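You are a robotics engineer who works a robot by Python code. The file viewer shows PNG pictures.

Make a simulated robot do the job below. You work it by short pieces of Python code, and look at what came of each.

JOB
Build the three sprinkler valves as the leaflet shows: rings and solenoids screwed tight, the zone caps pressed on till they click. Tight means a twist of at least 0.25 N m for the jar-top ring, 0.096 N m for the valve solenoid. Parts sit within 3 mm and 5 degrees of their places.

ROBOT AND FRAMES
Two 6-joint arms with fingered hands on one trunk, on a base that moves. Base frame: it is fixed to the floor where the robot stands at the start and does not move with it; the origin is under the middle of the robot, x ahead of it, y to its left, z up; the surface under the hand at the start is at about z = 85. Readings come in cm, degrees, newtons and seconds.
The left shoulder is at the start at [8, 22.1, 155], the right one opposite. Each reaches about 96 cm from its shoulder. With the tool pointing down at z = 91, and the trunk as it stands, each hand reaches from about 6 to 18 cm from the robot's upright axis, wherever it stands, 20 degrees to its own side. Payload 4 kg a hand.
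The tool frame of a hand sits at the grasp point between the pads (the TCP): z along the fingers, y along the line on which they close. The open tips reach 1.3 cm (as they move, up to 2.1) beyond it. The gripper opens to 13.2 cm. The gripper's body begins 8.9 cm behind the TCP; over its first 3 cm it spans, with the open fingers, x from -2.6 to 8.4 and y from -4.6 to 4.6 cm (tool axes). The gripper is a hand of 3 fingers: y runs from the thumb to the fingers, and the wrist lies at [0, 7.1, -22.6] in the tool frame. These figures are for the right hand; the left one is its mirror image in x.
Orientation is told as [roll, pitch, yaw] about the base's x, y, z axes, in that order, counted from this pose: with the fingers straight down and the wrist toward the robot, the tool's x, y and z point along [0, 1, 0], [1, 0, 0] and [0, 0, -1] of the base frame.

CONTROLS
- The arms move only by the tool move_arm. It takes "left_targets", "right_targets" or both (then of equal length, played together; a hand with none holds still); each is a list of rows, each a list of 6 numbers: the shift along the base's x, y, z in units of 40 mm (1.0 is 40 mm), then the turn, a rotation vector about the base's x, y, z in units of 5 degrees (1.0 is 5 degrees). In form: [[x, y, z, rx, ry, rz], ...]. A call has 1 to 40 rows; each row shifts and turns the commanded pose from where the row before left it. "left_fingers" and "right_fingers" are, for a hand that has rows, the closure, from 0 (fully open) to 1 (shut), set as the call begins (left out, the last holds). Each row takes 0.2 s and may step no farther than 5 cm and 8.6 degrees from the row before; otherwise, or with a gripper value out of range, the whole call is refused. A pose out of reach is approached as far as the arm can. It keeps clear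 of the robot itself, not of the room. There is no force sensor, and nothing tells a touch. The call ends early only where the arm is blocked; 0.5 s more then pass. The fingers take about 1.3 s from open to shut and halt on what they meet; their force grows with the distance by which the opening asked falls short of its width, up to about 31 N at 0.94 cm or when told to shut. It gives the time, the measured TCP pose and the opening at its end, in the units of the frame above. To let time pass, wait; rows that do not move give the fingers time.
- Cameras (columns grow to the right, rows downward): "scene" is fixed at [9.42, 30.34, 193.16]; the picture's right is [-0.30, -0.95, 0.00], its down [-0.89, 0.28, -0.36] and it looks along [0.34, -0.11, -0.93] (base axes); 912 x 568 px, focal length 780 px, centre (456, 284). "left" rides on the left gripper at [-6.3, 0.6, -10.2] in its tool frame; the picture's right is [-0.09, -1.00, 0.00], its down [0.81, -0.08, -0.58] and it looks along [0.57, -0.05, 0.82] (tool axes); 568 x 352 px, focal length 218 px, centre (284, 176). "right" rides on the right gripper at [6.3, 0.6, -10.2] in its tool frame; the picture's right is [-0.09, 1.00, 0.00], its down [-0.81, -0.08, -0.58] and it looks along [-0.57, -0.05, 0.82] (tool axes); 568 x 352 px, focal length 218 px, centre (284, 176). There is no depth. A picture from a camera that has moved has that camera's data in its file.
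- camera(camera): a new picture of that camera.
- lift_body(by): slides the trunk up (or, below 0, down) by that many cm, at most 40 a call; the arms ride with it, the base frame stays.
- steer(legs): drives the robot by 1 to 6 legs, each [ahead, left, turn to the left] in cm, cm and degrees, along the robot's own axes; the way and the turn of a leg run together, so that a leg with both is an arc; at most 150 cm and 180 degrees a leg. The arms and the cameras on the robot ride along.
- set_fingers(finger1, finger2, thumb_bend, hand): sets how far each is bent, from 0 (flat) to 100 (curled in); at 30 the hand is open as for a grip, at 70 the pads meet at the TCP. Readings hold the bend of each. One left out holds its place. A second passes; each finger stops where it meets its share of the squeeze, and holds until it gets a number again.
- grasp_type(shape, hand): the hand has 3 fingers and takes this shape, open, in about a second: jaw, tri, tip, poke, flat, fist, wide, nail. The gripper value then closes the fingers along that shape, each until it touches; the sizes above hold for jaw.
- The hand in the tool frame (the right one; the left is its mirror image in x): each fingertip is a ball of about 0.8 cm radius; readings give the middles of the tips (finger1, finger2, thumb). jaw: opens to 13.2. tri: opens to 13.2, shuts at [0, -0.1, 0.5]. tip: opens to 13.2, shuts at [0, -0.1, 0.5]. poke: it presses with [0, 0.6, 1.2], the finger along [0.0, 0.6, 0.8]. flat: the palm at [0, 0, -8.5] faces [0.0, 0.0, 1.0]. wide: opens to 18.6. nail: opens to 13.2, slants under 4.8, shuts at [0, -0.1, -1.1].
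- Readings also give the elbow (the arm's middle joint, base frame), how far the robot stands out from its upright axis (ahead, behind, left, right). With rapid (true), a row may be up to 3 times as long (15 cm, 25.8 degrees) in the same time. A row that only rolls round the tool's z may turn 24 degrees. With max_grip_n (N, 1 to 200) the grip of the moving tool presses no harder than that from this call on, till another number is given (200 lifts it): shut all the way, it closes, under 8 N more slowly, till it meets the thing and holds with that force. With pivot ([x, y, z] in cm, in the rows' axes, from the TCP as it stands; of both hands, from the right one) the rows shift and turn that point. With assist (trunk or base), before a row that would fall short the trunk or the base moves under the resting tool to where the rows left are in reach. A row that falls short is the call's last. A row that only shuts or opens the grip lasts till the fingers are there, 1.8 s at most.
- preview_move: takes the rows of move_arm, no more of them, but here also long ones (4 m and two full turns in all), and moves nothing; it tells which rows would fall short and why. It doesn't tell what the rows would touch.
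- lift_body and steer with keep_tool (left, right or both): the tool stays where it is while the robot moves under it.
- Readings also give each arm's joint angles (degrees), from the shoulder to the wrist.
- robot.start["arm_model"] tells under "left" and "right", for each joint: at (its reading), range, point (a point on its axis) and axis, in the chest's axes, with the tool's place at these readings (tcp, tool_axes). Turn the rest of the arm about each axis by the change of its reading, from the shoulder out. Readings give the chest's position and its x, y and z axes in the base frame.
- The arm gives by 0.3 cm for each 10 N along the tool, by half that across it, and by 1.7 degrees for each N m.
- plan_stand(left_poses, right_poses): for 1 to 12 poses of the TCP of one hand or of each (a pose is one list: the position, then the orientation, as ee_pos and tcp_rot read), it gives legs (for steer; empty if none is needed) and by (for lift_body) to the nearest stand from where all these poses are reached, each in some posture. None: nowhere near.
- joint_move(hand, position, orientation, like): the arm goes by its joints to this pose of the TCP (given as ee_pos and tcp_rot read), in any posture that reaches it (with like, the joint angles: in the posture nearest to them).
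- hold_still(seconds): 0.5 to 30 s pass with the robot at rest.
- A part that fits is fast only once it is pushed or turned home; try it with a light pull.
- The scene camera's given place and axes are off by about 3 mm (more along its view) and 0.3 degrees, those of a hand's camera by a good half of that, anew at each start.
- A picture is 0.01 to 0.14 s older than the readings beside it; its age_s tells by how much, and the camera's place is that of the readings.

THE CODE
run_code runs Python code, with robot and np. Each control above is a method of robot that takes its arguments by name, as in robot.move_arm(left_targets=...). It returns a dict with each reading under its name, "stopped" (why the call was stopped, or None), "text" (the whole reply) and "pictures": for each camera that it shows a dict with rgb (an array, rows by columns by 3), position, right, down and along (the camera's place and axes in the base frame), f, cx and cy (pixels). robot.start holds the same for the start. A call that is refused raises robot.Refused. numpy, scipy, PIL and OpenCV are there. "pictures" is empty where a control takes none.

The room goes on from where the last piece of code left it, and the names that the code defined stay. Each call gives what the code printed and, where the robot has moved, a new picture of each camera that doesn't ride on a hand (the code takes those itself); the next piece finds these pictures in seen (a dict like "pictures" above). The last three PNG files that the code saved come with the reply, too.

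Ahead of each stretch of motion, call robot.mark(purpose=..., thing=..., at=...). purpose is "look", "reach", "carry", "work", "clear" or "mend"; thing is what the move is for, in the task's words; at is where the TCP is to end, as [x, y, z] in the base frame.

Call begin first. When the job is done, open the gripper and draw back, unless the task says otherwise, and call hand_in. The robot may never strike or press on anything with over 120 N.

Request:
begin()

```text
The code runs in /workdir/runs/start0.
time_s: 0.0
left_ee_pos: [48.38, 22.02, 98.67]
left_tcp_rot: [0.0, -28.7, 0.0]
left_gripper_width: 13.22
left_shape: jaw
left_bend: [30.0, 30.0, 30.0]
left_fingertips: [[-1.17, 7.39, 0.61], [1.16, 7.45, 0.47], [-0.03, -7.43, 0.39]]
left_joint angles: [0.0, -3.9, 0.0, 107.9, 0.0, -115.2, 0.0]
left_elbow: [9.49, 22.2, 117.41]
right_ee_pos: [64.27, -22.37, 98.48]
right_tcp_rot: [0.0, 0.0, 0.1]
right_gripper_width: 13.19
right_shape: jaw
right_bend: [30.0, 30.0, 30.0]
right_fingertips: [[1.25, 7.44, 0.46], [-1.16, 7.38, 0.51], [-0.04, -7.48, 0.47]]
right_joint angles: [0.3, 49.2, 0.0, 26.6, -0.2, -115.7, -0.3]
right_elbow: [38.86, -22.55, 133.52]
trunk travel left (down, up): [-80.3, 3.7]
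robot x, y, heading: [0.02, -0.51, 0.1]
stands out: [76.9, 29.0, 29.3, 29.3]
chest position: [0.41, 0.01, 154.98]
chest axes: [[1.0, 0.0, -0.0028], [0.0, 1.0, 0.0], [0.0028, 0.0, 1.0]]
at 0 s; pictures: scene
```

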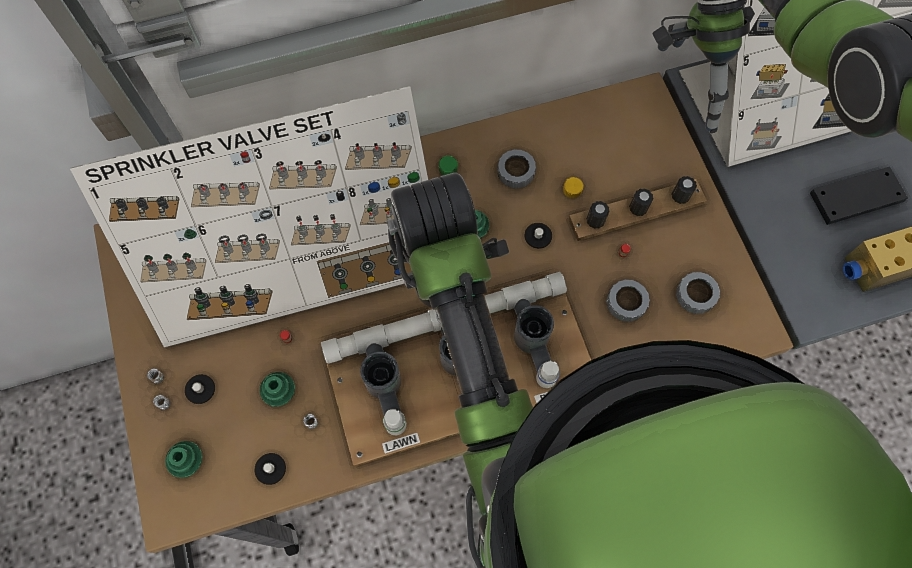

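```python
from PIL import Image
import cv2, json
print(robot.start.keys())
print(robot.start['arm_model'])
P={}
for c in ['scene','left','right']:
    r=robot.camera(camera=c)
    p=r['pictures'][c]
    P[c]=p
    print(c,{k:v for k,v in p.items() if k!='rgb'})
    Image.fromarray(p['rgb']).save(f'{c}0.png')
im=Image.fromarray(P['scene']['rgb'])
im.crop((60,70,460,360)).resize((1600,1160),Image.LANCZOS).save('leaf.png')
for c in ['left','right']:
    Image.fromarray(P[c]['rgb']).resize((1136,704),Image.LANCZOS).save(f'{c}0.png')
```

```text
dict_keys(['stopped', 'text', 'time_s', 'left_ee_pos', 'left_tcp_rot', 'left_gripper_width', 'left_shape', 'left_bend', 'left_fingertips', 'left_joint angles', 'left_elbow', 'right_ee_pos', 'right_tcp_rot', 'right_gripper_width', 'right_shape', 'right_bend', 'right_fingertips', 'right_joint angles', 'right_elbow', 'trunk travel left (down, up)', 'robot x, y, heading', 'stands out', 'chest position', 'chest axes', 'pictures', 'arm_model'])
{'left': {'at': [0.0, -3.87, 0.0, 107.94, 0.0, -115.21, 0.0], 'range': [[-107.0, 107.0], [-66.0, 124.0], [0.0, 0.0], [2.0, 147.0], [-164.0, 164.0], [-115.0, 115.0], [-172.0, 172.0]], 'point': [[7.54, 22.08, 10.4], [7.57, 22.08, 0.04], [6.84, 22.08, -11.19], [8.93, 22.08, -37.63], [20.47, 22.08, -38.62], [43.01, 22.08, -32.9], [41.68, 22.08, -39.77]], 'axis': [[-0.0028, 0.0, 1.0], [0.0, -1.0, 0.0], [0.0, 0.0, 0.0], [0.0, -1.0, 0.0], [-0.9693, 0.0, -0.2458], [0.0, -1.0, 0.0], [0.1904, 0.0, 0.9817]], 'slides': [False, False, False, False, False, False, False], 'tcp': [47.78, 22.08, -56.06], 'tool_axes': [[0.0, 1.0, 0.0], [0.8744, 0.0, 0.4852], [0.4852, 0.0, -0.8744]]}, 'right': {'at': [0.28, 49.2, 0.0, 26.61, -0.2, -115.73, -0.3], 'range': [[-107.0, 107.0], [-66.0, 124.0], [0.0, 0.0], [2.0, 147.0], [-164.0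, 164.0], [-115.0, 115.0], [-172.0, 172.0]], 'point': [[7.54, -22.08, 10.4], [7.57, -22.08, 0.04], [16.1, -22.12, -7.29], [38.49, -22.23, -21.51], [48.19, -22.28, -27.84], [70.76, -22.39, -33.48], [66.28, -22.39, -38.86]], 'axis': [[0.0028, 0.0, -1.0], [-0.0048, -1.0, 0.0], [0.0, 0.0, 0.0], [-0.0048, -1.0, 0.0], [0.9702, -0.0047, -0.2424], [-0.004, -1.0, 0.0033], [-0.6395, 0.0, -0.7688]], 'slides': [False, False, False, False, False, False, False], 'tcp': [63.78, -22.39, -56.07], 'tool_axes': [[0.0, 1.0, 0.0], [1.0, 0.0, 0.0042], [0.0042, 0.0, -1.0]]}}
scene {'position': array([  9.42,  30.34, 193.16]), 'right': array([-0.2976, -0.9547,  0.    ]), 'down': array([-0.8905,  0.2776, -0.3605]), 'along': array([ 0.3442, -0.1073, -0.9327]), 'f': 780.3, 'cx': 456.0, 'cy': 284.0, 'age_s': 0.059}
left {'position': array([ 43.77,  15.78, 107.95]), 'right': array([-0.8735, -0.0929, -0.4779]), 'down': array([-0.3424,  0.815 ,  0.4674]), 'along': array([ 0.346 ,  0.572 , -0.7437]), 'f': 217.8, 'cx': 284.0, 'cy': 176.0, 'age_s': 0.026}
right {'position': array([ 64.92, -16.12, 108.61]), 'right': array([ 9.958e-01, -9.110e-02, -4.000e-04]), 'down': array([-0.0743, -0.8135,  0.5767]), 'along': array([-0.0529, -0.5743, -0.817 ]), 'f': 217.8, 'cx': 284.0, 'cy': 176.0, 'age_s': 0.031}
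at 0 s; pictures: leaf.png, left0.png, right0.png
```

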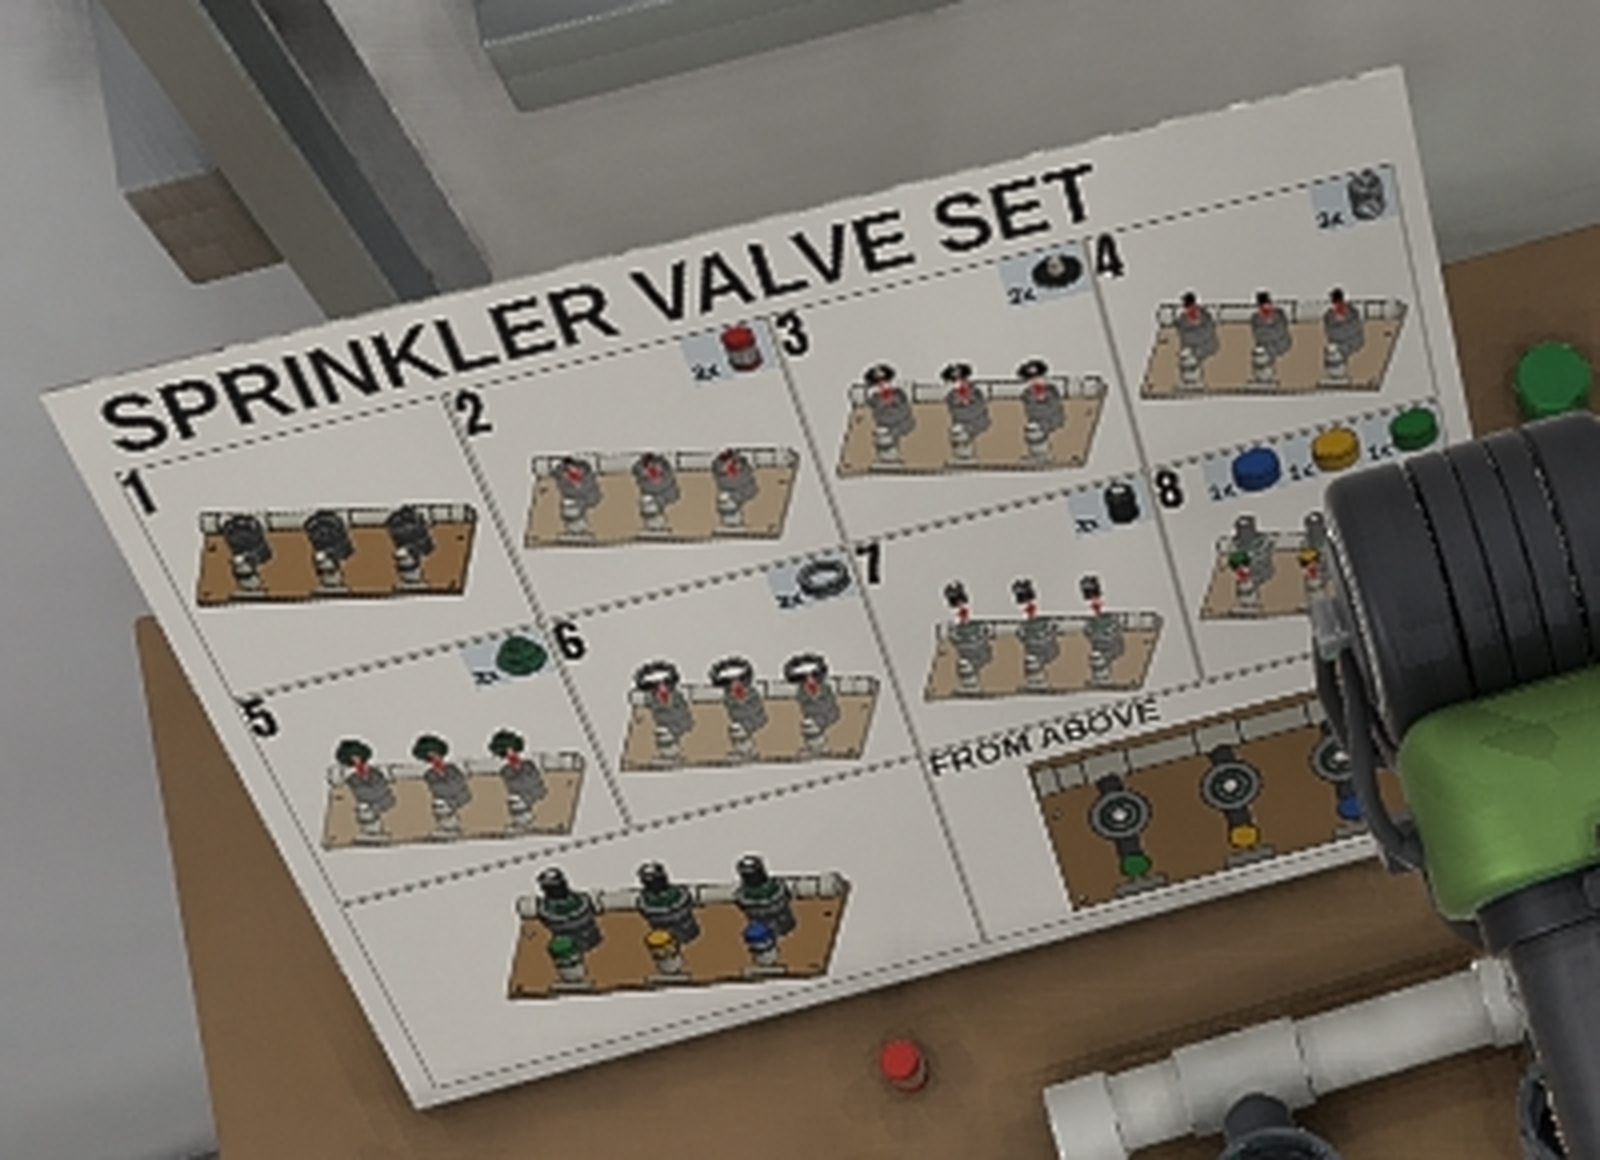

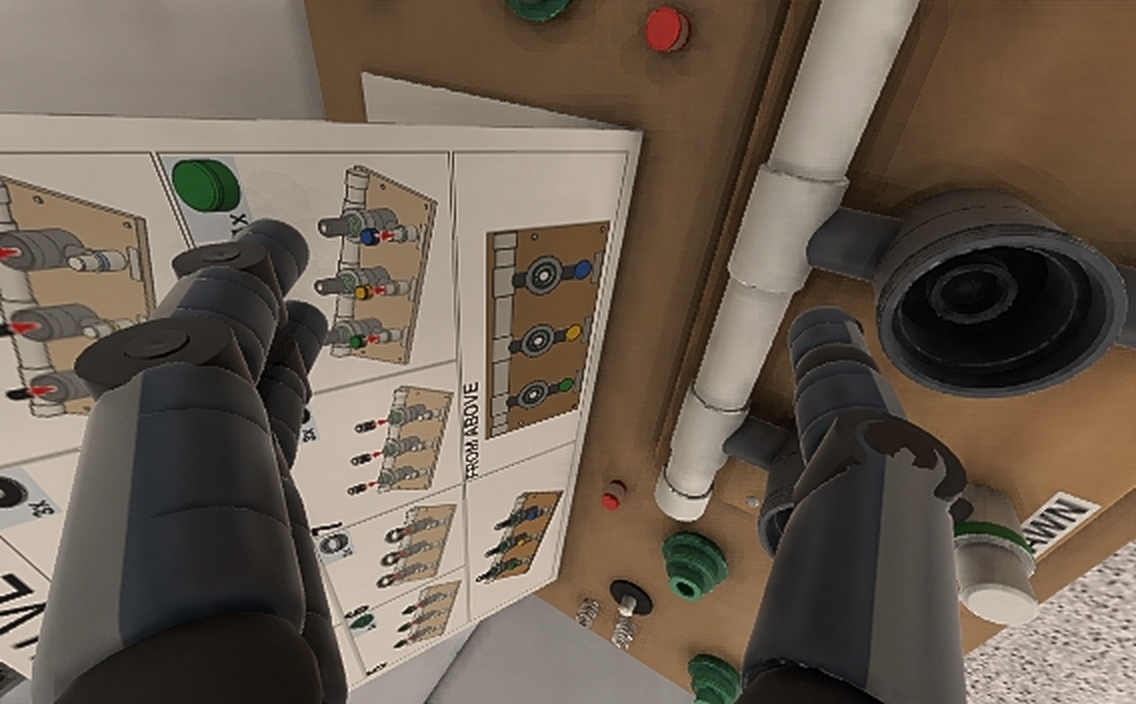

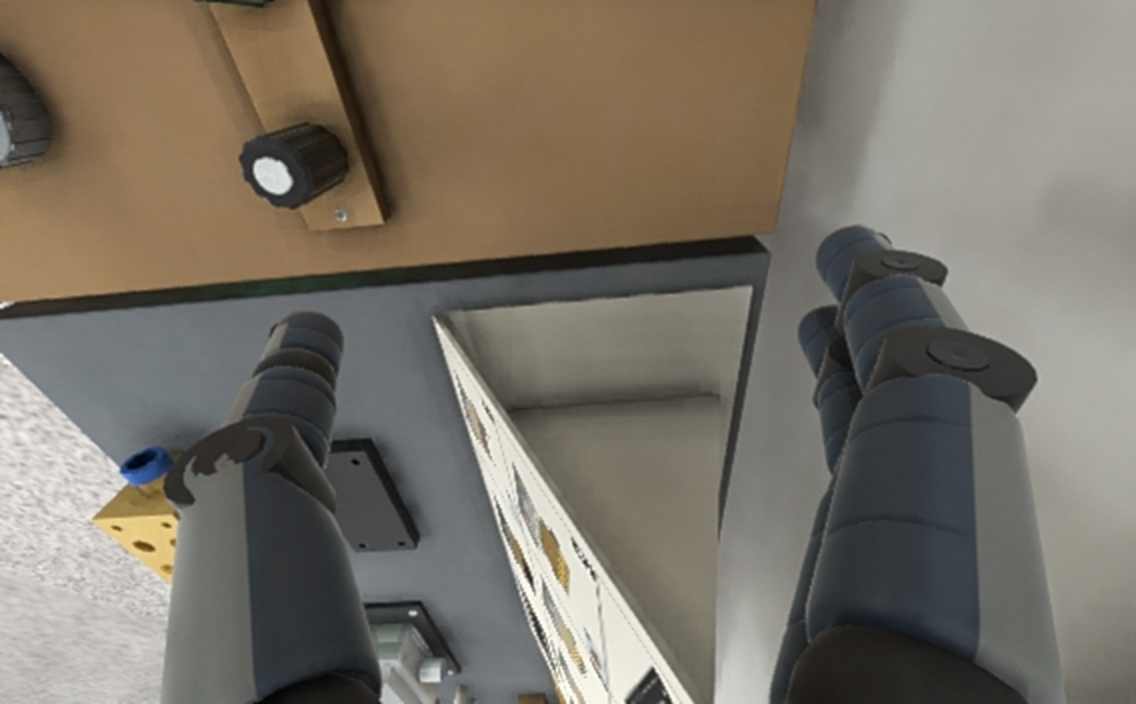

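```python
def avg(c,n=6):
    ps=[robot.camera(camera=c)['pictures'][c] for i in range(n)]
    p=dict(ps[-1]); p['rgb']=np.mean([q['rgb'].astype(float) for q in ps],0).round().astype(np.uint8)
    return p
S0=avg('scene');L0=avg('left');R0=avg('right')
def crop(p,box,s,name,gamma=1.0,grid=0):
    a=p['rgb']
    if gamma!=1: a=(255*(a/255.)**gamma).astype(np.uint8)
    im=Image.fromarray(a).crop(box).resize((int((box[2]-box[0])*s),int((box[3]-box[1])*s)),Image.BICUBIC)
    if grid:
        from PIL import ImageDraw
        d=ImageDraw.Draw(im)
        for x in range((box[0]//grid+1)*grid,box[2],grid):
            d.line([((x-box[0])*s,0),((x-box[0])*s,8)],fill=(255,255,0)); d.text(((x-box[0])*s+2,8),str(x),fill=(255,255,0))
        for y in range((box[1]//grid+1)*grid,box[3],grid):
            d.line([(0,(y-box[1])*s),(8,(y-box[1])*s)],fill=(255,255,0)); d.text((10,(y-box[1])*s-4),str(y),fill=(255,255,0))
    if name: im.save(name)
    return im
crop(S0,(120,300,460,520),4.5,'a.png',0.8,20)
crop(S0,(420,130,760,410),4.5,'b.png',0.8,20)
crop(L0,(0,50,330,352),4.5,'c.png',1,20)
```

```text
at 0 s; pictures: a.png, b.png, c.png
```

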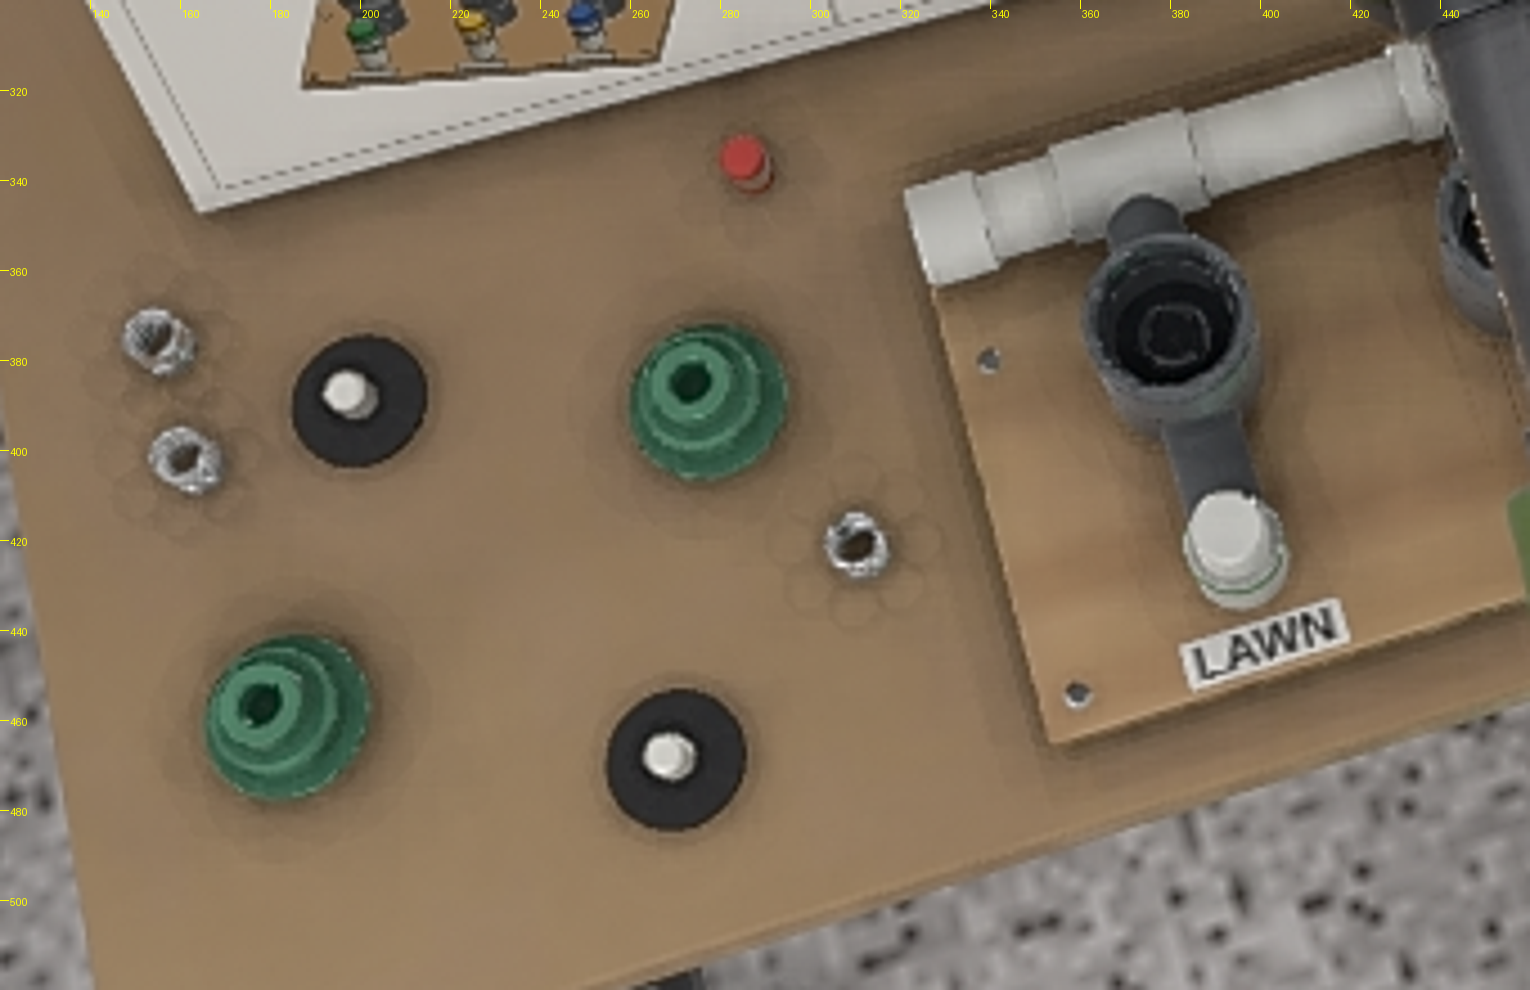

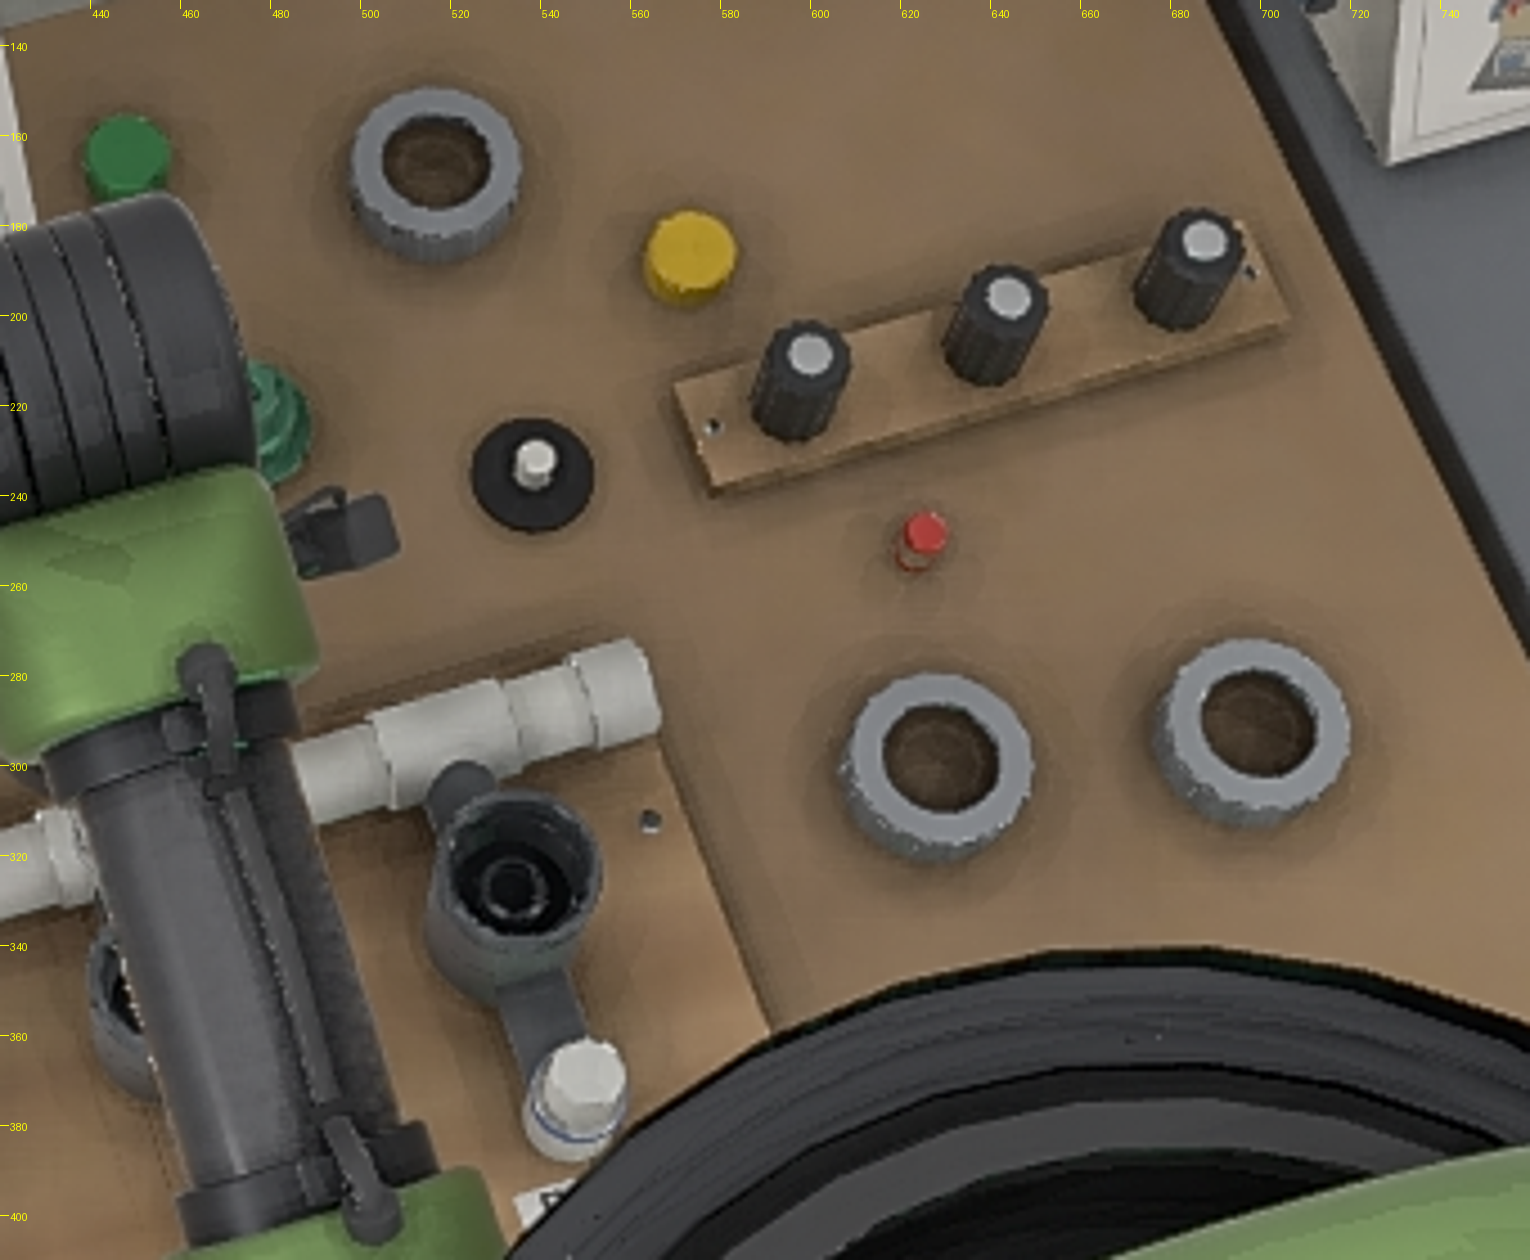

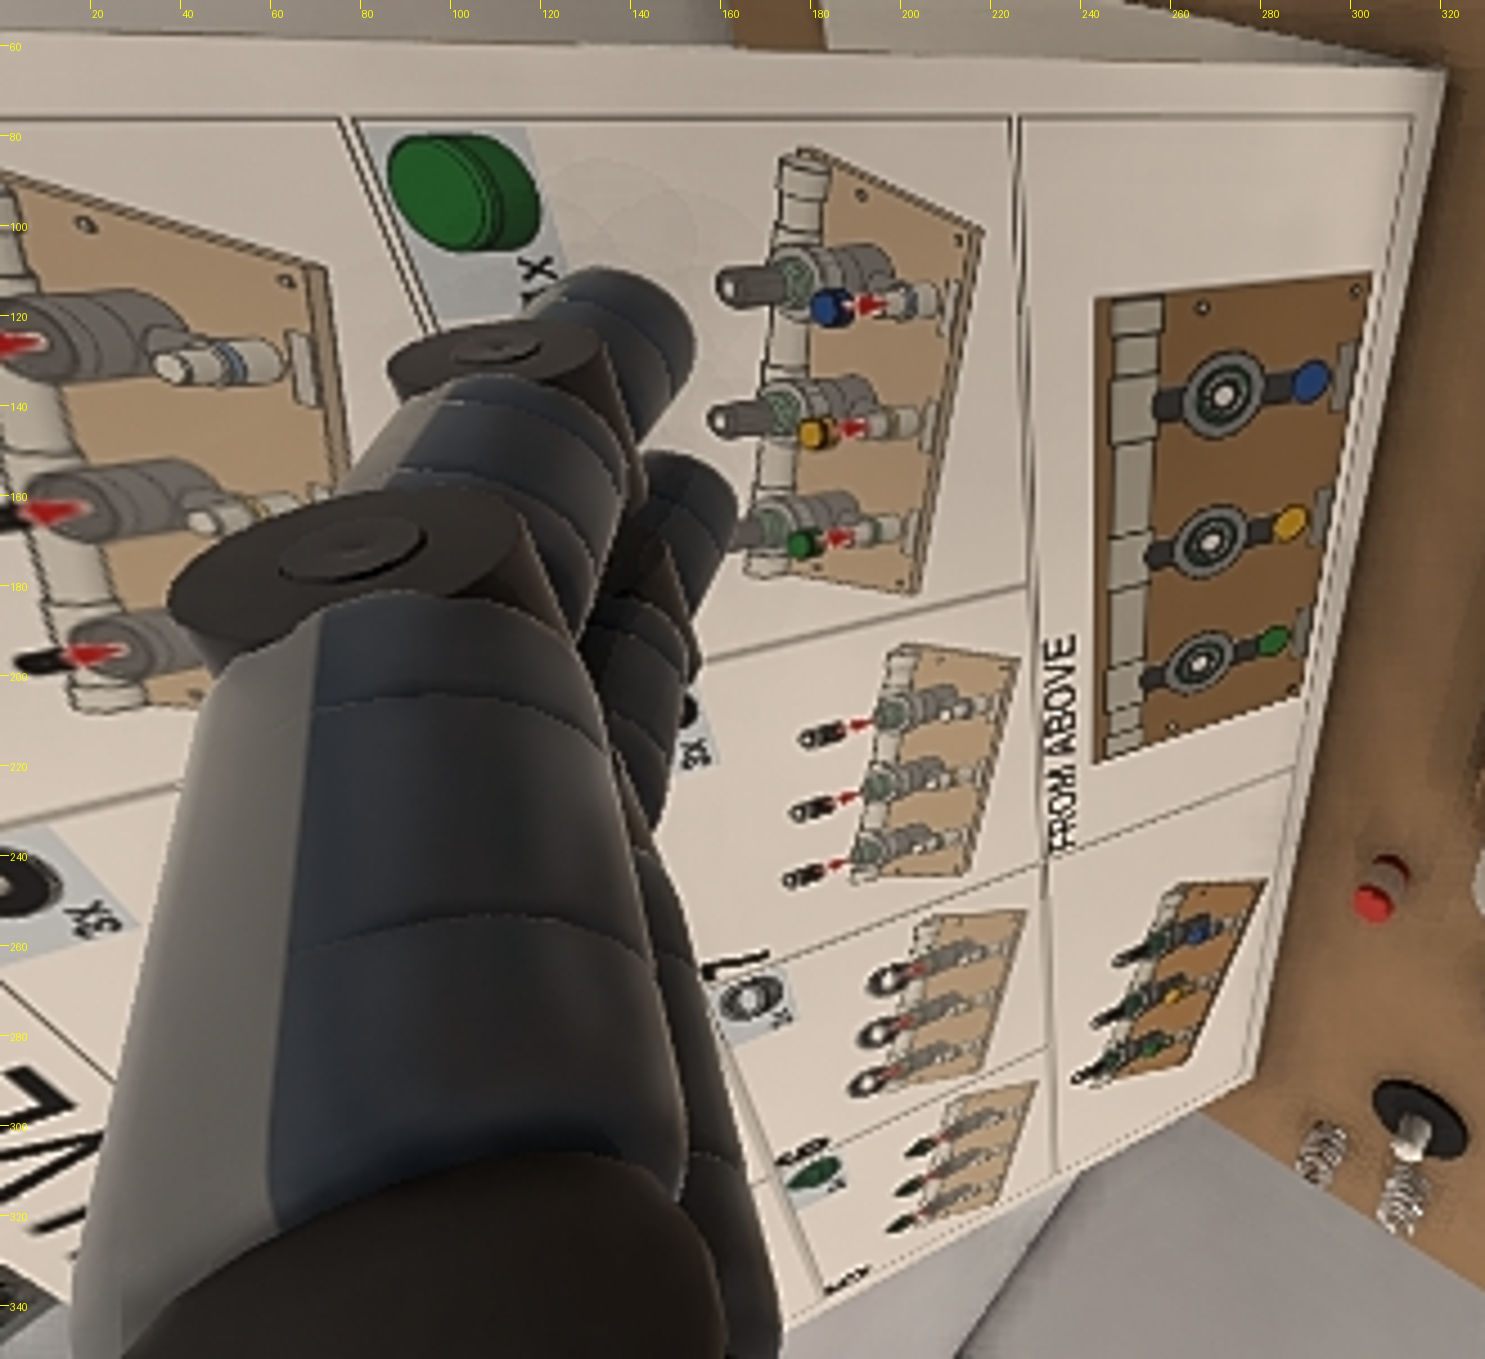

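```python
def ray(p,u,v):
    d=p['along']+p['right']*(u-p['cx'])/p['f']+p['down']*(v-p['cy'])/p['f']
    return np.array(p['position'],float),d/np.linalg.norm(d)
def bp(p,u,v,z):
    o,d=ray(p,u,v); return o+d*(z-o[2])/d[2]
def proj(p,X):
    X=np.asarray(X,float)-p['position']
    z=X@p['along']
    return np.stack([p['cx']+p['f']*(X@p['right'])/z,p['cy']+p['f']*(X@p['down'])/z],-1)
def tri(*obs):
    A=np.zeros((3,3));b=np.zeros(3);rs=[]
    for p,u,v in obs:
        o,d=ray(p,u,v);M=np.eye(3)-np.outer(d,d);A+=M;b+=M@o;rs.append((o,M))
    X=np.linalg.solve(A,b)
    return X.round(2),[round(float(np.linalg.norm(M@(X-o))),2) for o,M in rs]
np.set_printoptions(precision=2,suppress=True,linewidth=160)
crop(L0,(280,0,568,352),4.5,'a.png',0.7,20)
crop(R0,(0,0,300,200),4.5,'b.png',0.8,20)
for n,(u,v) in dict(spr1=(156,377),spr2=(162,403),spr3=(310,421),dia1=(200,389),dia2=(270,469),dia3=(538,235),bon1=(277,389),bon2=(184,459),fil1=(287,339),fil2=(624,253),ring1=(516,172),ring2=(627,303),ring3=(697,296),capG=(448,168),capY=(573,189),tabFL=(147,553),tabBL=(95,227),tabBR=(663,74),tabFR=(793,346),leafL=(164,347),boardFL=(353,465)).items():
    print(n,bp(S0,u,v,85))
print(tri((S0,285,335),(L0,305,250)))
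print(tri((S0,164,347),(L0,279,289)))
print(tri((S0,687.5,183),(R0,136,87.5)))
```

```text
spr1 [48.5 62.8 85. ]
spr2 [44.52 62.62 85.  ]
spr3 [35.87 43.38 85.  ]
dia1 [44.92 57.16 85.  ]
dia2 [31.09 50.11 85.  ]
dia3 [53.26  3.59 85.  ]
bon1 [41.68 46.77 85.  ]
bon2 [35.91 61.05 85.  ]
fil1 [48.47 43.78 85.  ]
fil2 [46.58 -7.8  85.  ]
ring1 [64.56  3.26 85.  ]
ring2 [38.98 -5.25 85.  ]
ring3 [ 36.92 -15.53  85.  ]
capG [68.43 13.27 85.  ]
capY [59.07 -4.25 85.  ]
tabFL [25.29 67.84 85.  ]
tabBL [74.69 67.82 85.  ]
tabBR [ 74.77 -26.    85.  ]
tabFR [ 25.72 -25.64  85.  ]
leafL [52.57 60.97 85.  ]
boardFL [28.25 39.19 85.  ]
(array([48.52, 43.69, 86.95]), [0.09, 0.09])
(array([52.25, 60.73, 85.84]), [0.02, 0.02])
(array([ 52.6 , -19.3 ,  90.08]), [0.02, 0.02])
at 0 s; pictures: a.png, b.png
```

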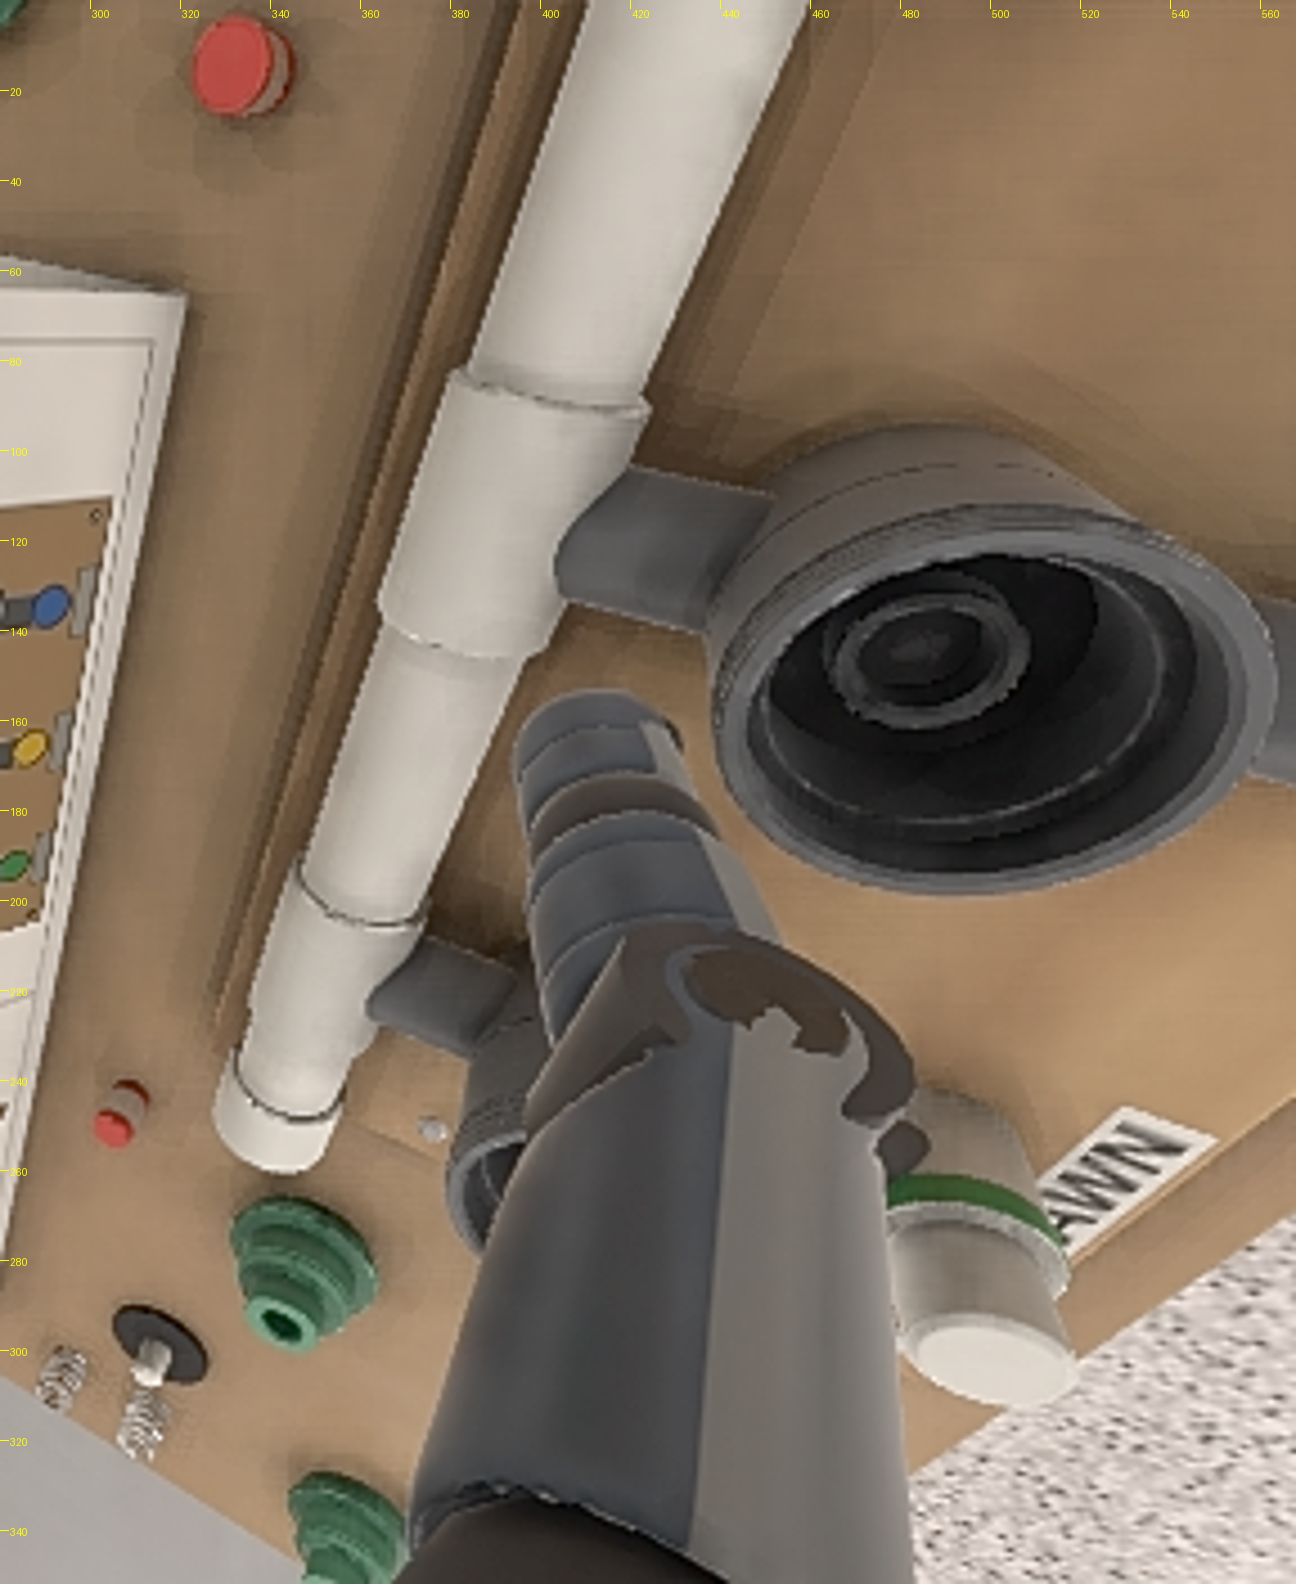

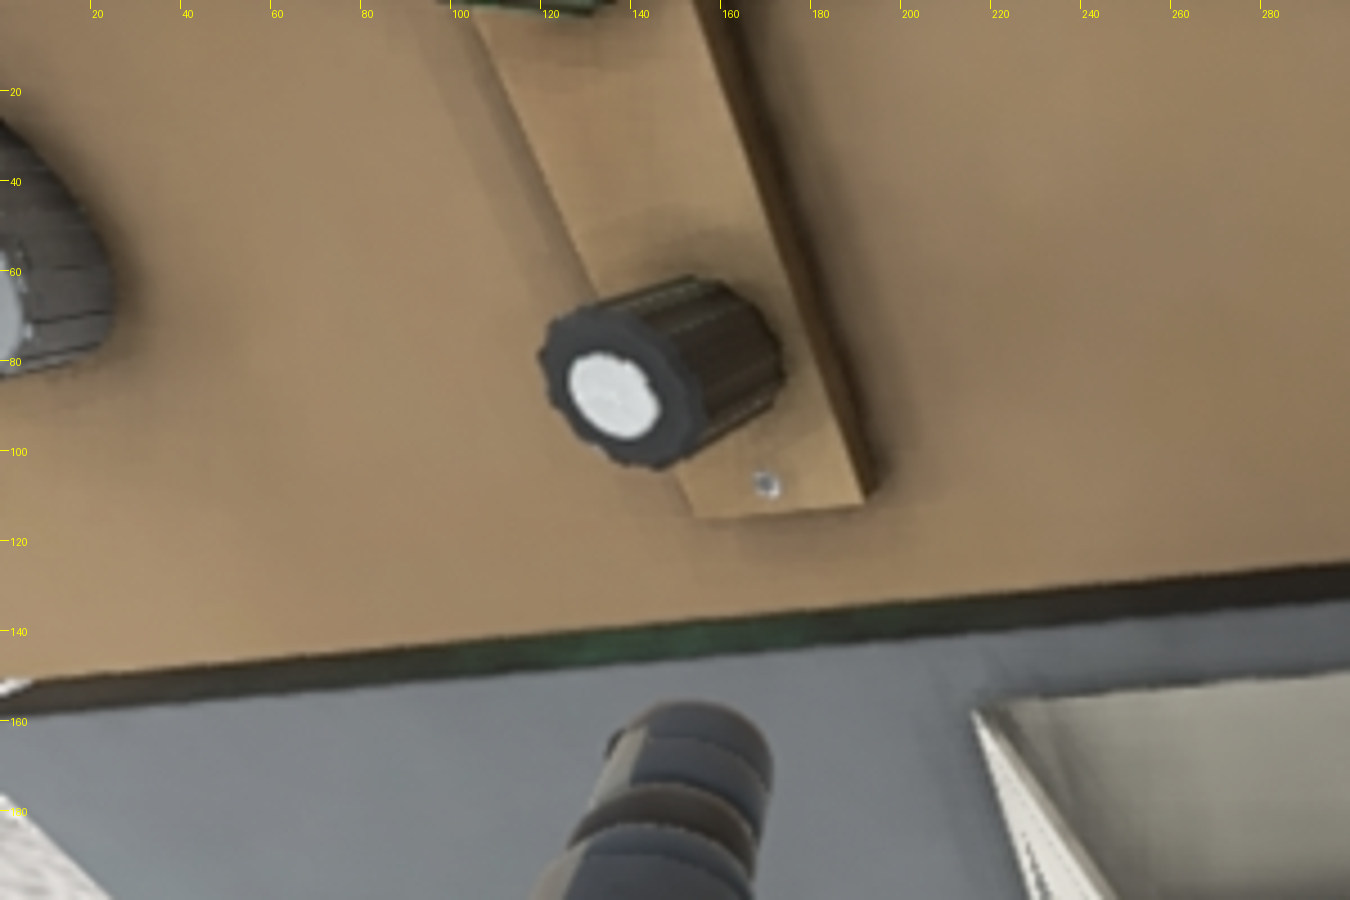

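```python
from scipy.spatial.transform import Rotation as Rot
from scipy.optimize import least_squares
AM=robot.start['arm_model']
R0m=np.array([[0,1,0],[1,0,0],[0,0,-1.]]).T
def rpy2R(r): return Rot.from_euler('xyz',r,degrees=True).as_matrix()@R0m
def R2rpy(R): return Rot.from_matrix(R@R0m.T).as_euler('xyz',degrees=True)
IDX=[0,1,3,4,5,6]
def rod(a,t):
    K=np.array([[0,-a[2],a[1]],[a[2],0,-a[0]],[-a[1],a[0],0]])
    return np.eye(3)+np.sin(t)*K+(1-np.cos(t))*K@K
_M={}
for h in AM:
    m=AM[h]
    ax=[np.array(m['axis'][i])/np.linalg.norm(m['axis'][i]) for i in IDX]
    U,_,Vt=np.linalg.svd(np.array(m['tool_axes']).T)
    _M[h]=dict(ax=ax,pt=[np.array(m['point'][i]) for i in IDX],at=np.array([m['at'][i] for i in IDX]),rng=np.array([m['range'][i] for i in IDX]),tcp=np.array(m['tcp']),R=U@Vt)
def fk(h,q,chest=(0.41,0.01,154.98),full=False,head=0):
    m=_M[h];R=np.eye(3);t=np.zeros(3);pts=[];axs=[]
    for i in range(6):
        pts.append(R@m['pt'][i]+t);axs.append(R@m['ax'][i])
        Ri=rod(m['ax'][i],np.radians(q[i]-m['at'][i]))
        t=t+R@(m['pt'][i]-Ri@m['pt'][i]);R=R@Ri
    C=rod([0,0,1],np.radians(head))@np.array([[1.0, 0.0, -0.0028], [0.0, 1.0, 0.0], [0.0028, 0.0, 1.0]]).T
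    p=C@(R@m['tcp']+t)+chest;RR=C@R@m['R']
    if full: return p,RR,np.array(pts)@C.T+chest,np.array(axs)@C.T
    return p,RR
def ik(h,p,R,q0,chest=(0.41,0.01,154.98),it=40,head=0):
    q=np.array(q0,float);rng=_M[h]['rng']
    for k in range(it):
        pp,RR,pts,axs=fk(h,q,chest,True,head)
        e=np.r_[p-pp,20*Rot.from_matrix(R@RR.T).as_rotvec()]
        if np.linalg.norm(e)<0.01: break
        J=np.vstack([np.cross(axs,pp-pts).T,20*axs.T])
        dq=np.degrees(np.linalg.solve(J.T@J+0.3*np.eye(6),J.T@e))
        mx=np.abs(dq).max()
        if mx>25:dq*=25/mx
        q=np.clip(q+dq,rng[:,0],rng[:,1])
    return q,np.linalg.norm(e)
def margin(h,q):
    rng=_M[h]['rng'];return np.minimum(q-rng[:,0],rng[:,1]-q).min()
def ikall(h,p,R,chest):
    out=[]
    for q0 in ([0,10,80,0,-70,100],[0,10,80,0,-70,-100],[0,10,80,0,-70,0],[0,10,80,120,70,0],[0,10,80,-120,70,0]):
        q,e=ik(h,np.array(p,float),R,q0,chest)
        if e<0.05 and not any(np.abs(q-o).max()<2 for o in out): out.append(q)
    return out
for h,p in (('left',[39,33,92]),('right',[39,10,92])):
  for dz in (0,-15,-30):
    print(h,p,dz)
    for yaw in range(-180,180,30):
        s=ikall(h,p,rpy2R([0,0,yaw]),np.array([0.41,0.01,154.98+dz]))
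        print('  ',yaw,[q.round().astype(int).tolist() for q in s])
```

```text
left [39, 33, 92] 0
   -180 [[24, -18, 108, 19, -55, 149], [24, -18, 108, -161, 55, -31]]
   -150 [[17, -18, 109, -11, -52, -163]]
   -120 [[10, -15, 106, -33, -66, -123], [10, -15, 106, 147, 66, 57]]
   -90 [[7, -10, 102, -40, -87, -96], [7, -10, 102, 140, 87, 84]]
   -60 [[8, -5, 97, -38, -105, -74], [8, -5, 97, 142, 105, 106]]
   -30 []
   0 []
   30 []
   60 []
   90 [[30, -3, 95, 36, -110, 67], [30, -3, 95, -144, 110, -113]]
   120 [[32, -9, 100, 40, -92, 90], [32, -9, 100, -140, 92, -90]]
   150 [[30, -14, 105, 36, -72, 114], [30, -14, 105, -144, 72, -66]]
left [39, 33, 92] -15
   -180 [[24, -15, 131, 16, -79, 158]]
   -150 [[17, -16, 132, -9, -77, -168]]
   -120 [[10, -12, 129, -30, -89, -137], [10, -12, 129, 150, 89, 43]]
   -90 [[7, -7, 124, -42, -106, -113], [7, -7, 124, 138, 106, 67]]
   -60 []
   -30 []
   0 []
   30 []
   60 []
   90 []
   120 [[32, -6, 123, 44, -112, 107], [32, -5, 123, -136, 112, -73]]
   150 [[30, -11, 128, 34, -94, 129], [30, -11, 128, -146, 94, -51]]
left [39, 33, 92] -30
   -180 [[24, 2, 146, 16, -110, 166], [24, 2, 146, -164, 110, -14]]
   -150 []
   -120 [[10, 4, 144, -33, -115, -153], [10, 4, 144, 147, 115, 27]]
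   -90 []
   -60 []
   -30 []
   0 []
   30 []
   60 []
   90 []
   120 []
   150 []
right [39, 10, 92] 0
   -180 [[-53, 3, 88, -34, -68, -120], [-53, 3, 88, 146, 68, 60]]
   -150 [[-49, 0, 92, -15, -54, -156]]
   -120 [[-43, 0, 92, 13, -53, 159]]
   -90 [[-39, 3, 88, 33, -67, 122], [-39, 3, 88, -147, 67, -58]]
   -60 [[-37, 8, 82, 40, -86, 95], [-37, 8, 82, -140, 86, -85]]
   -30 [[-38, 14, 74, 37, -103, 71], [-38, 14, 74, -143, 103, -109]]
   0 []
   30 []
   60 []
   90 []
   120 [[-54, 14, 73, -37, -104, -70], [-54, 14, 73, 143, 104, 110]]
   150 [[-55, 8, 81, -40, -87, -94], [-55, 8, 81, 140, 87, 86]]
right [39, 10, 92] -15
   -180 [[-53, 6, 110, -31, -89, -134], [-53, 6, 110, 149, 89, 46]]
   -150 [[-49, 3, 114, -12, -78, -163]]
   -120 [[-43, 3, 114, 11, -78, 165]]
   -90 [[-39, 6, 110, 30, -88, 136], [-39, 6, 110, -150, 88, -44]]
   -60 [[-37, 10, 104, 41, -104, 111], [-37, 10, 104, -139, 104, -69]]
   -30 []
   0 []
   30 []
   60 []
   90 []
   120 []
   150 [[-55, 11, 104, -42, -105, -110], [-55, 11, 104, 138, 105, 70]]
right [39, 10, 92] -30
   -180 [[-53, 18, 122, -33, -110, -147], [-53, 18, 122, 147, 110, 33]]
   -150 [[-49, 16, 126, -12, -103, -168]]
   -120 [[-43, 16, 126, 11, -103, 170]]
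   -90 [[-39, 18, 123, 32, -110, 148], [-39, 18, 123, -148, 110, -32]]
   -60 []
   -30 []
   0 []
   30 []
   60 []
   90 []
   120 []
   150 []
at 0 s; pictures: none, as the robot has not moved
```

```python
def yawrange(h,p,chest,y0=-90,q0=[0,10,80,-40,-80,-90],step=5,mg=1):
    q,e=ik(h,np.array(p,float),rpy2R([0,0,y0]),q0,chest)
    if e>0.05: return None
    res=[]
    for s in (-1,1):
        qq=q.copy();y=y0
        while abs(y-y0)<400:
            q2,e=ik(h,np.array(p,float),rpy2R([0,0,y+s*step]),qq,chest,it=15)
            if e>0.05 or margin(h,q2)<mg:break
            qq=q2;y+=s*step
        res.append(y)
    return res
for dz in (0,3.5):
  for z in (86,92,97,103):
    print(dz,z,[(x,yawrange('left',[x,22,z],np.array([0.41,0.01,154.98+dz]))) for x in (30,40,50,55,60,65,70,75)])
for dz in (3.5,-5,-10,-15):
  print(dz,[(x,ik('left',np.array([x,22,92.]),rpy2R([0,0,0]),[0,30,50,0,-100,0],np.array([0.41,0.01,154.98+dz]))) for x in (60,65,70,75)])
```

```text
0 86 [(30, [-175, -45]), (40, [-175, -45]), (50, [-175, -15]), (55, [-175, 170]), (60, [-175, -70]), (65, None), (70, None), (75, None)]
0 92 [(30, [-175, -70]), (40, [-170, -65]), (50, [-170, -60]), (55, [-170, -45]), (60, [-170, 170]), (65, [-170, -75]), (70, None), (75, None)]
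0 97 [(30, [-175, -80]), (40, [-170, -80]), (50, [-170, -70]), (55, [-170, -65]), (60, [-170, -55]), (65, [-170, -40]), (70, [-170, -90]), (75, None)]
0 103 [(30, [-170, -90]), (40, [-170, -90]), (50, [-170, -85]), (55, [-170, -80]), (60, [-170, -75]), (65, [-170, -60]), (70, [-170, -60]), (75, None)]
3.5 86 [(30, [-175, -20]), (40, [-175, -10]), (50, [-175, 175]), (55, [-175, -50]), (60, None), (65, None), (70, None), (75, None)]
3.5 92 [(30, [-175, -55]), (40, [-175, -55]), (50, [-170, -40]), (55, [-170, 170]), (60, [-170, -45]), (65, None), (70, None), (75, None)]
3.5 97 [(30, [-175, -70]), (40, [-170, -70]), (50, [-170, -65]), (55, [-170, -55]), (60, [-170, -20]), (65, [-170, -65]), (70, None), (75, None)]
3.5 103 [(30, [-175, -85]), (40, [-170, -85]), (50, [-170, -80]), (55, [-170, -75]), (60, [-170, -65]), (65, [-170, 170]), (70, [-170, -75]), (75, None)]
3.5 [(60, (array([ -0.09,  52.39,   2.  ,   0.05, -94.27,   0.07]), np.float64(2.048007785412826))), (65, (array([ -0.08,  54.56,   2.  ,   0.05, -96.05,   0.07]), np.float64(5.9757604570439495))), (70, (array([ -0.07,  56.51,   2.  ,   0.04, -97.6 ,   0.06]), np.float64(9.9911105187815))), (75, (array([ -0.07,  58.27,   2.  ,   0.04, -98.89,   0.06]), np.float64(14.060293263957746)))]
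-5 [(60, (array([  -0.09,   36.9 ,   46.93,    0.07, -115.  ,    0.1 ]), np.float64(4.775532241369326))), (65, (array([  -0.08,   54.87,   12.75,    0.05, -106.03,    0.08]), np.float64(1.0988914134445085))), (70, (array([  -0.07,   61.86,    2.  ,    0.05, -102.47,    0.07]), np.float64(5.407095789384683))), (75, (array([  -0.07,   63.44,    2.  ,    0.04, -102.5 ,    0.06]), np.float64(9.28273587946385)))]
-10 [(60, (array([  -0.09,   35.33,   60.11,    0.08, -115.  ,    0.12]), np.float64(11.04792597879711))), (65, (array([  -0.08,   49.01,   32.98,    0.06, -115.  ,    0.09]), np.float64(3.779894919398879))), (70, (array([  -0.07,   65.14,    2.35,    0.05, -104.83,    0.07]), np.float64(2.650634873864977))), (75, (array([  -0.07,   66.76,    2.  ,    0.04, -103.5 ,    0.07]), np.float64(6.298290046182303)))]
-15 [(60, (array([  -0.08,   35.82,   71.26,    0.1 , -115.  ,    0.14]), np.float64(17.339263371157653))), (65, (array([  -0.08,   46.46,   48.28,    0.07, -115.  ,    0.11]), np.float64(10.672817507322442))), (70, (array([  -0.07,   56.7 ,   27.49,    0.06, -115.  ,    0.09]), np.float64(1.74523461958966))), (75, (array([  -0.07,   69.36,    4.04,    0.05, -105.8 ,    0.07]), np.float64(4.7064032739730095)))]
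at 0 s; pictures: none, as the robot has not moved
```

```python
from PIL import ImageDraw
from scipy.ndimage import map_coordinates, gaussian_filter
def circ(c,r,n=72,a0=0,a1=360):
    t=np.radians(np.linspace(a0,a1,n));return np.stack([c[0]+r*np.cos(t),c[1]+r*np.sin(t),np.full(n,c[2])],1)
def over(p,box,s,name,circles=(),pts=(),gamma=0.8,grid=20):
    im=crop(p,box,s,None,gamma,grid);d=ImageDraw.Draw(im)
    cols=[(255,255,0),(0,255,255),(255,0,255),(0,255,0),(255,128,0),(255,255,255)]
    for i,(c,r) in enumerate(circles):
        uv=(proj(p,circ(c,r,60))-box[:2])*s
        for u,v in uv: d.ellipse([u-1,v-1,u+1,v+1],fill=cols[i%6])
    for X in pts:
        u,v=(proj(p,X)-box[:2])*s
        d.line([u-6,v,u+6,v],fill=(255,0,0));d.line([u,v-6,u,v+6],fill=(255,0,0))
    if name: im.save(name)
    return im
def fitc(p,uv,z=None,r=None,z0=90):
    uv=np.array(uv,float)
    def res(x):
        zz=z if z is not None else x[2]; rr=r if r is not None else x[2]
        X=np.array([bp(p,u,v,zz) for u,v in uv])
        return np.hypot(X[:,0]-x[0],X[:,1]-x[1])-rr
    X=np.array([bp(p,u,v,z if z is not None else z0) for u,v in uv]);c=X.mean(0)
    s=least_squares(res,[c[0],c[1],1 if z is not None else z0])
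    return s.x.round(3),np.abs(s.fun).max().round(3)
crop(L0,(425,85,568,210),10,'a.png',0.55,10)
ims=[crop(S0,(350,340,420,440),10,None,0.6,10),crop(S0,(500,295,570,395),10,None,0.6,10)]
def hcat(ims,name):
    W=sum(i.width for i in ims);H=max(i.height for i in ims);o=Image.new('RGB',(W,H));x=0
    for i in ims:o.paste(i,(x,0));x+=i.width
    if name:o.save(name)
    return o
hcat(ims,'b.png')
hcat([crop(L0,(310,0,360,40),14,None,0.8,10),crop(L0,(280,230,380,352),8,None,0.8,10)],'c.png')
```

```text
at 0 s; pictures: a.png, b.png, c.png
```

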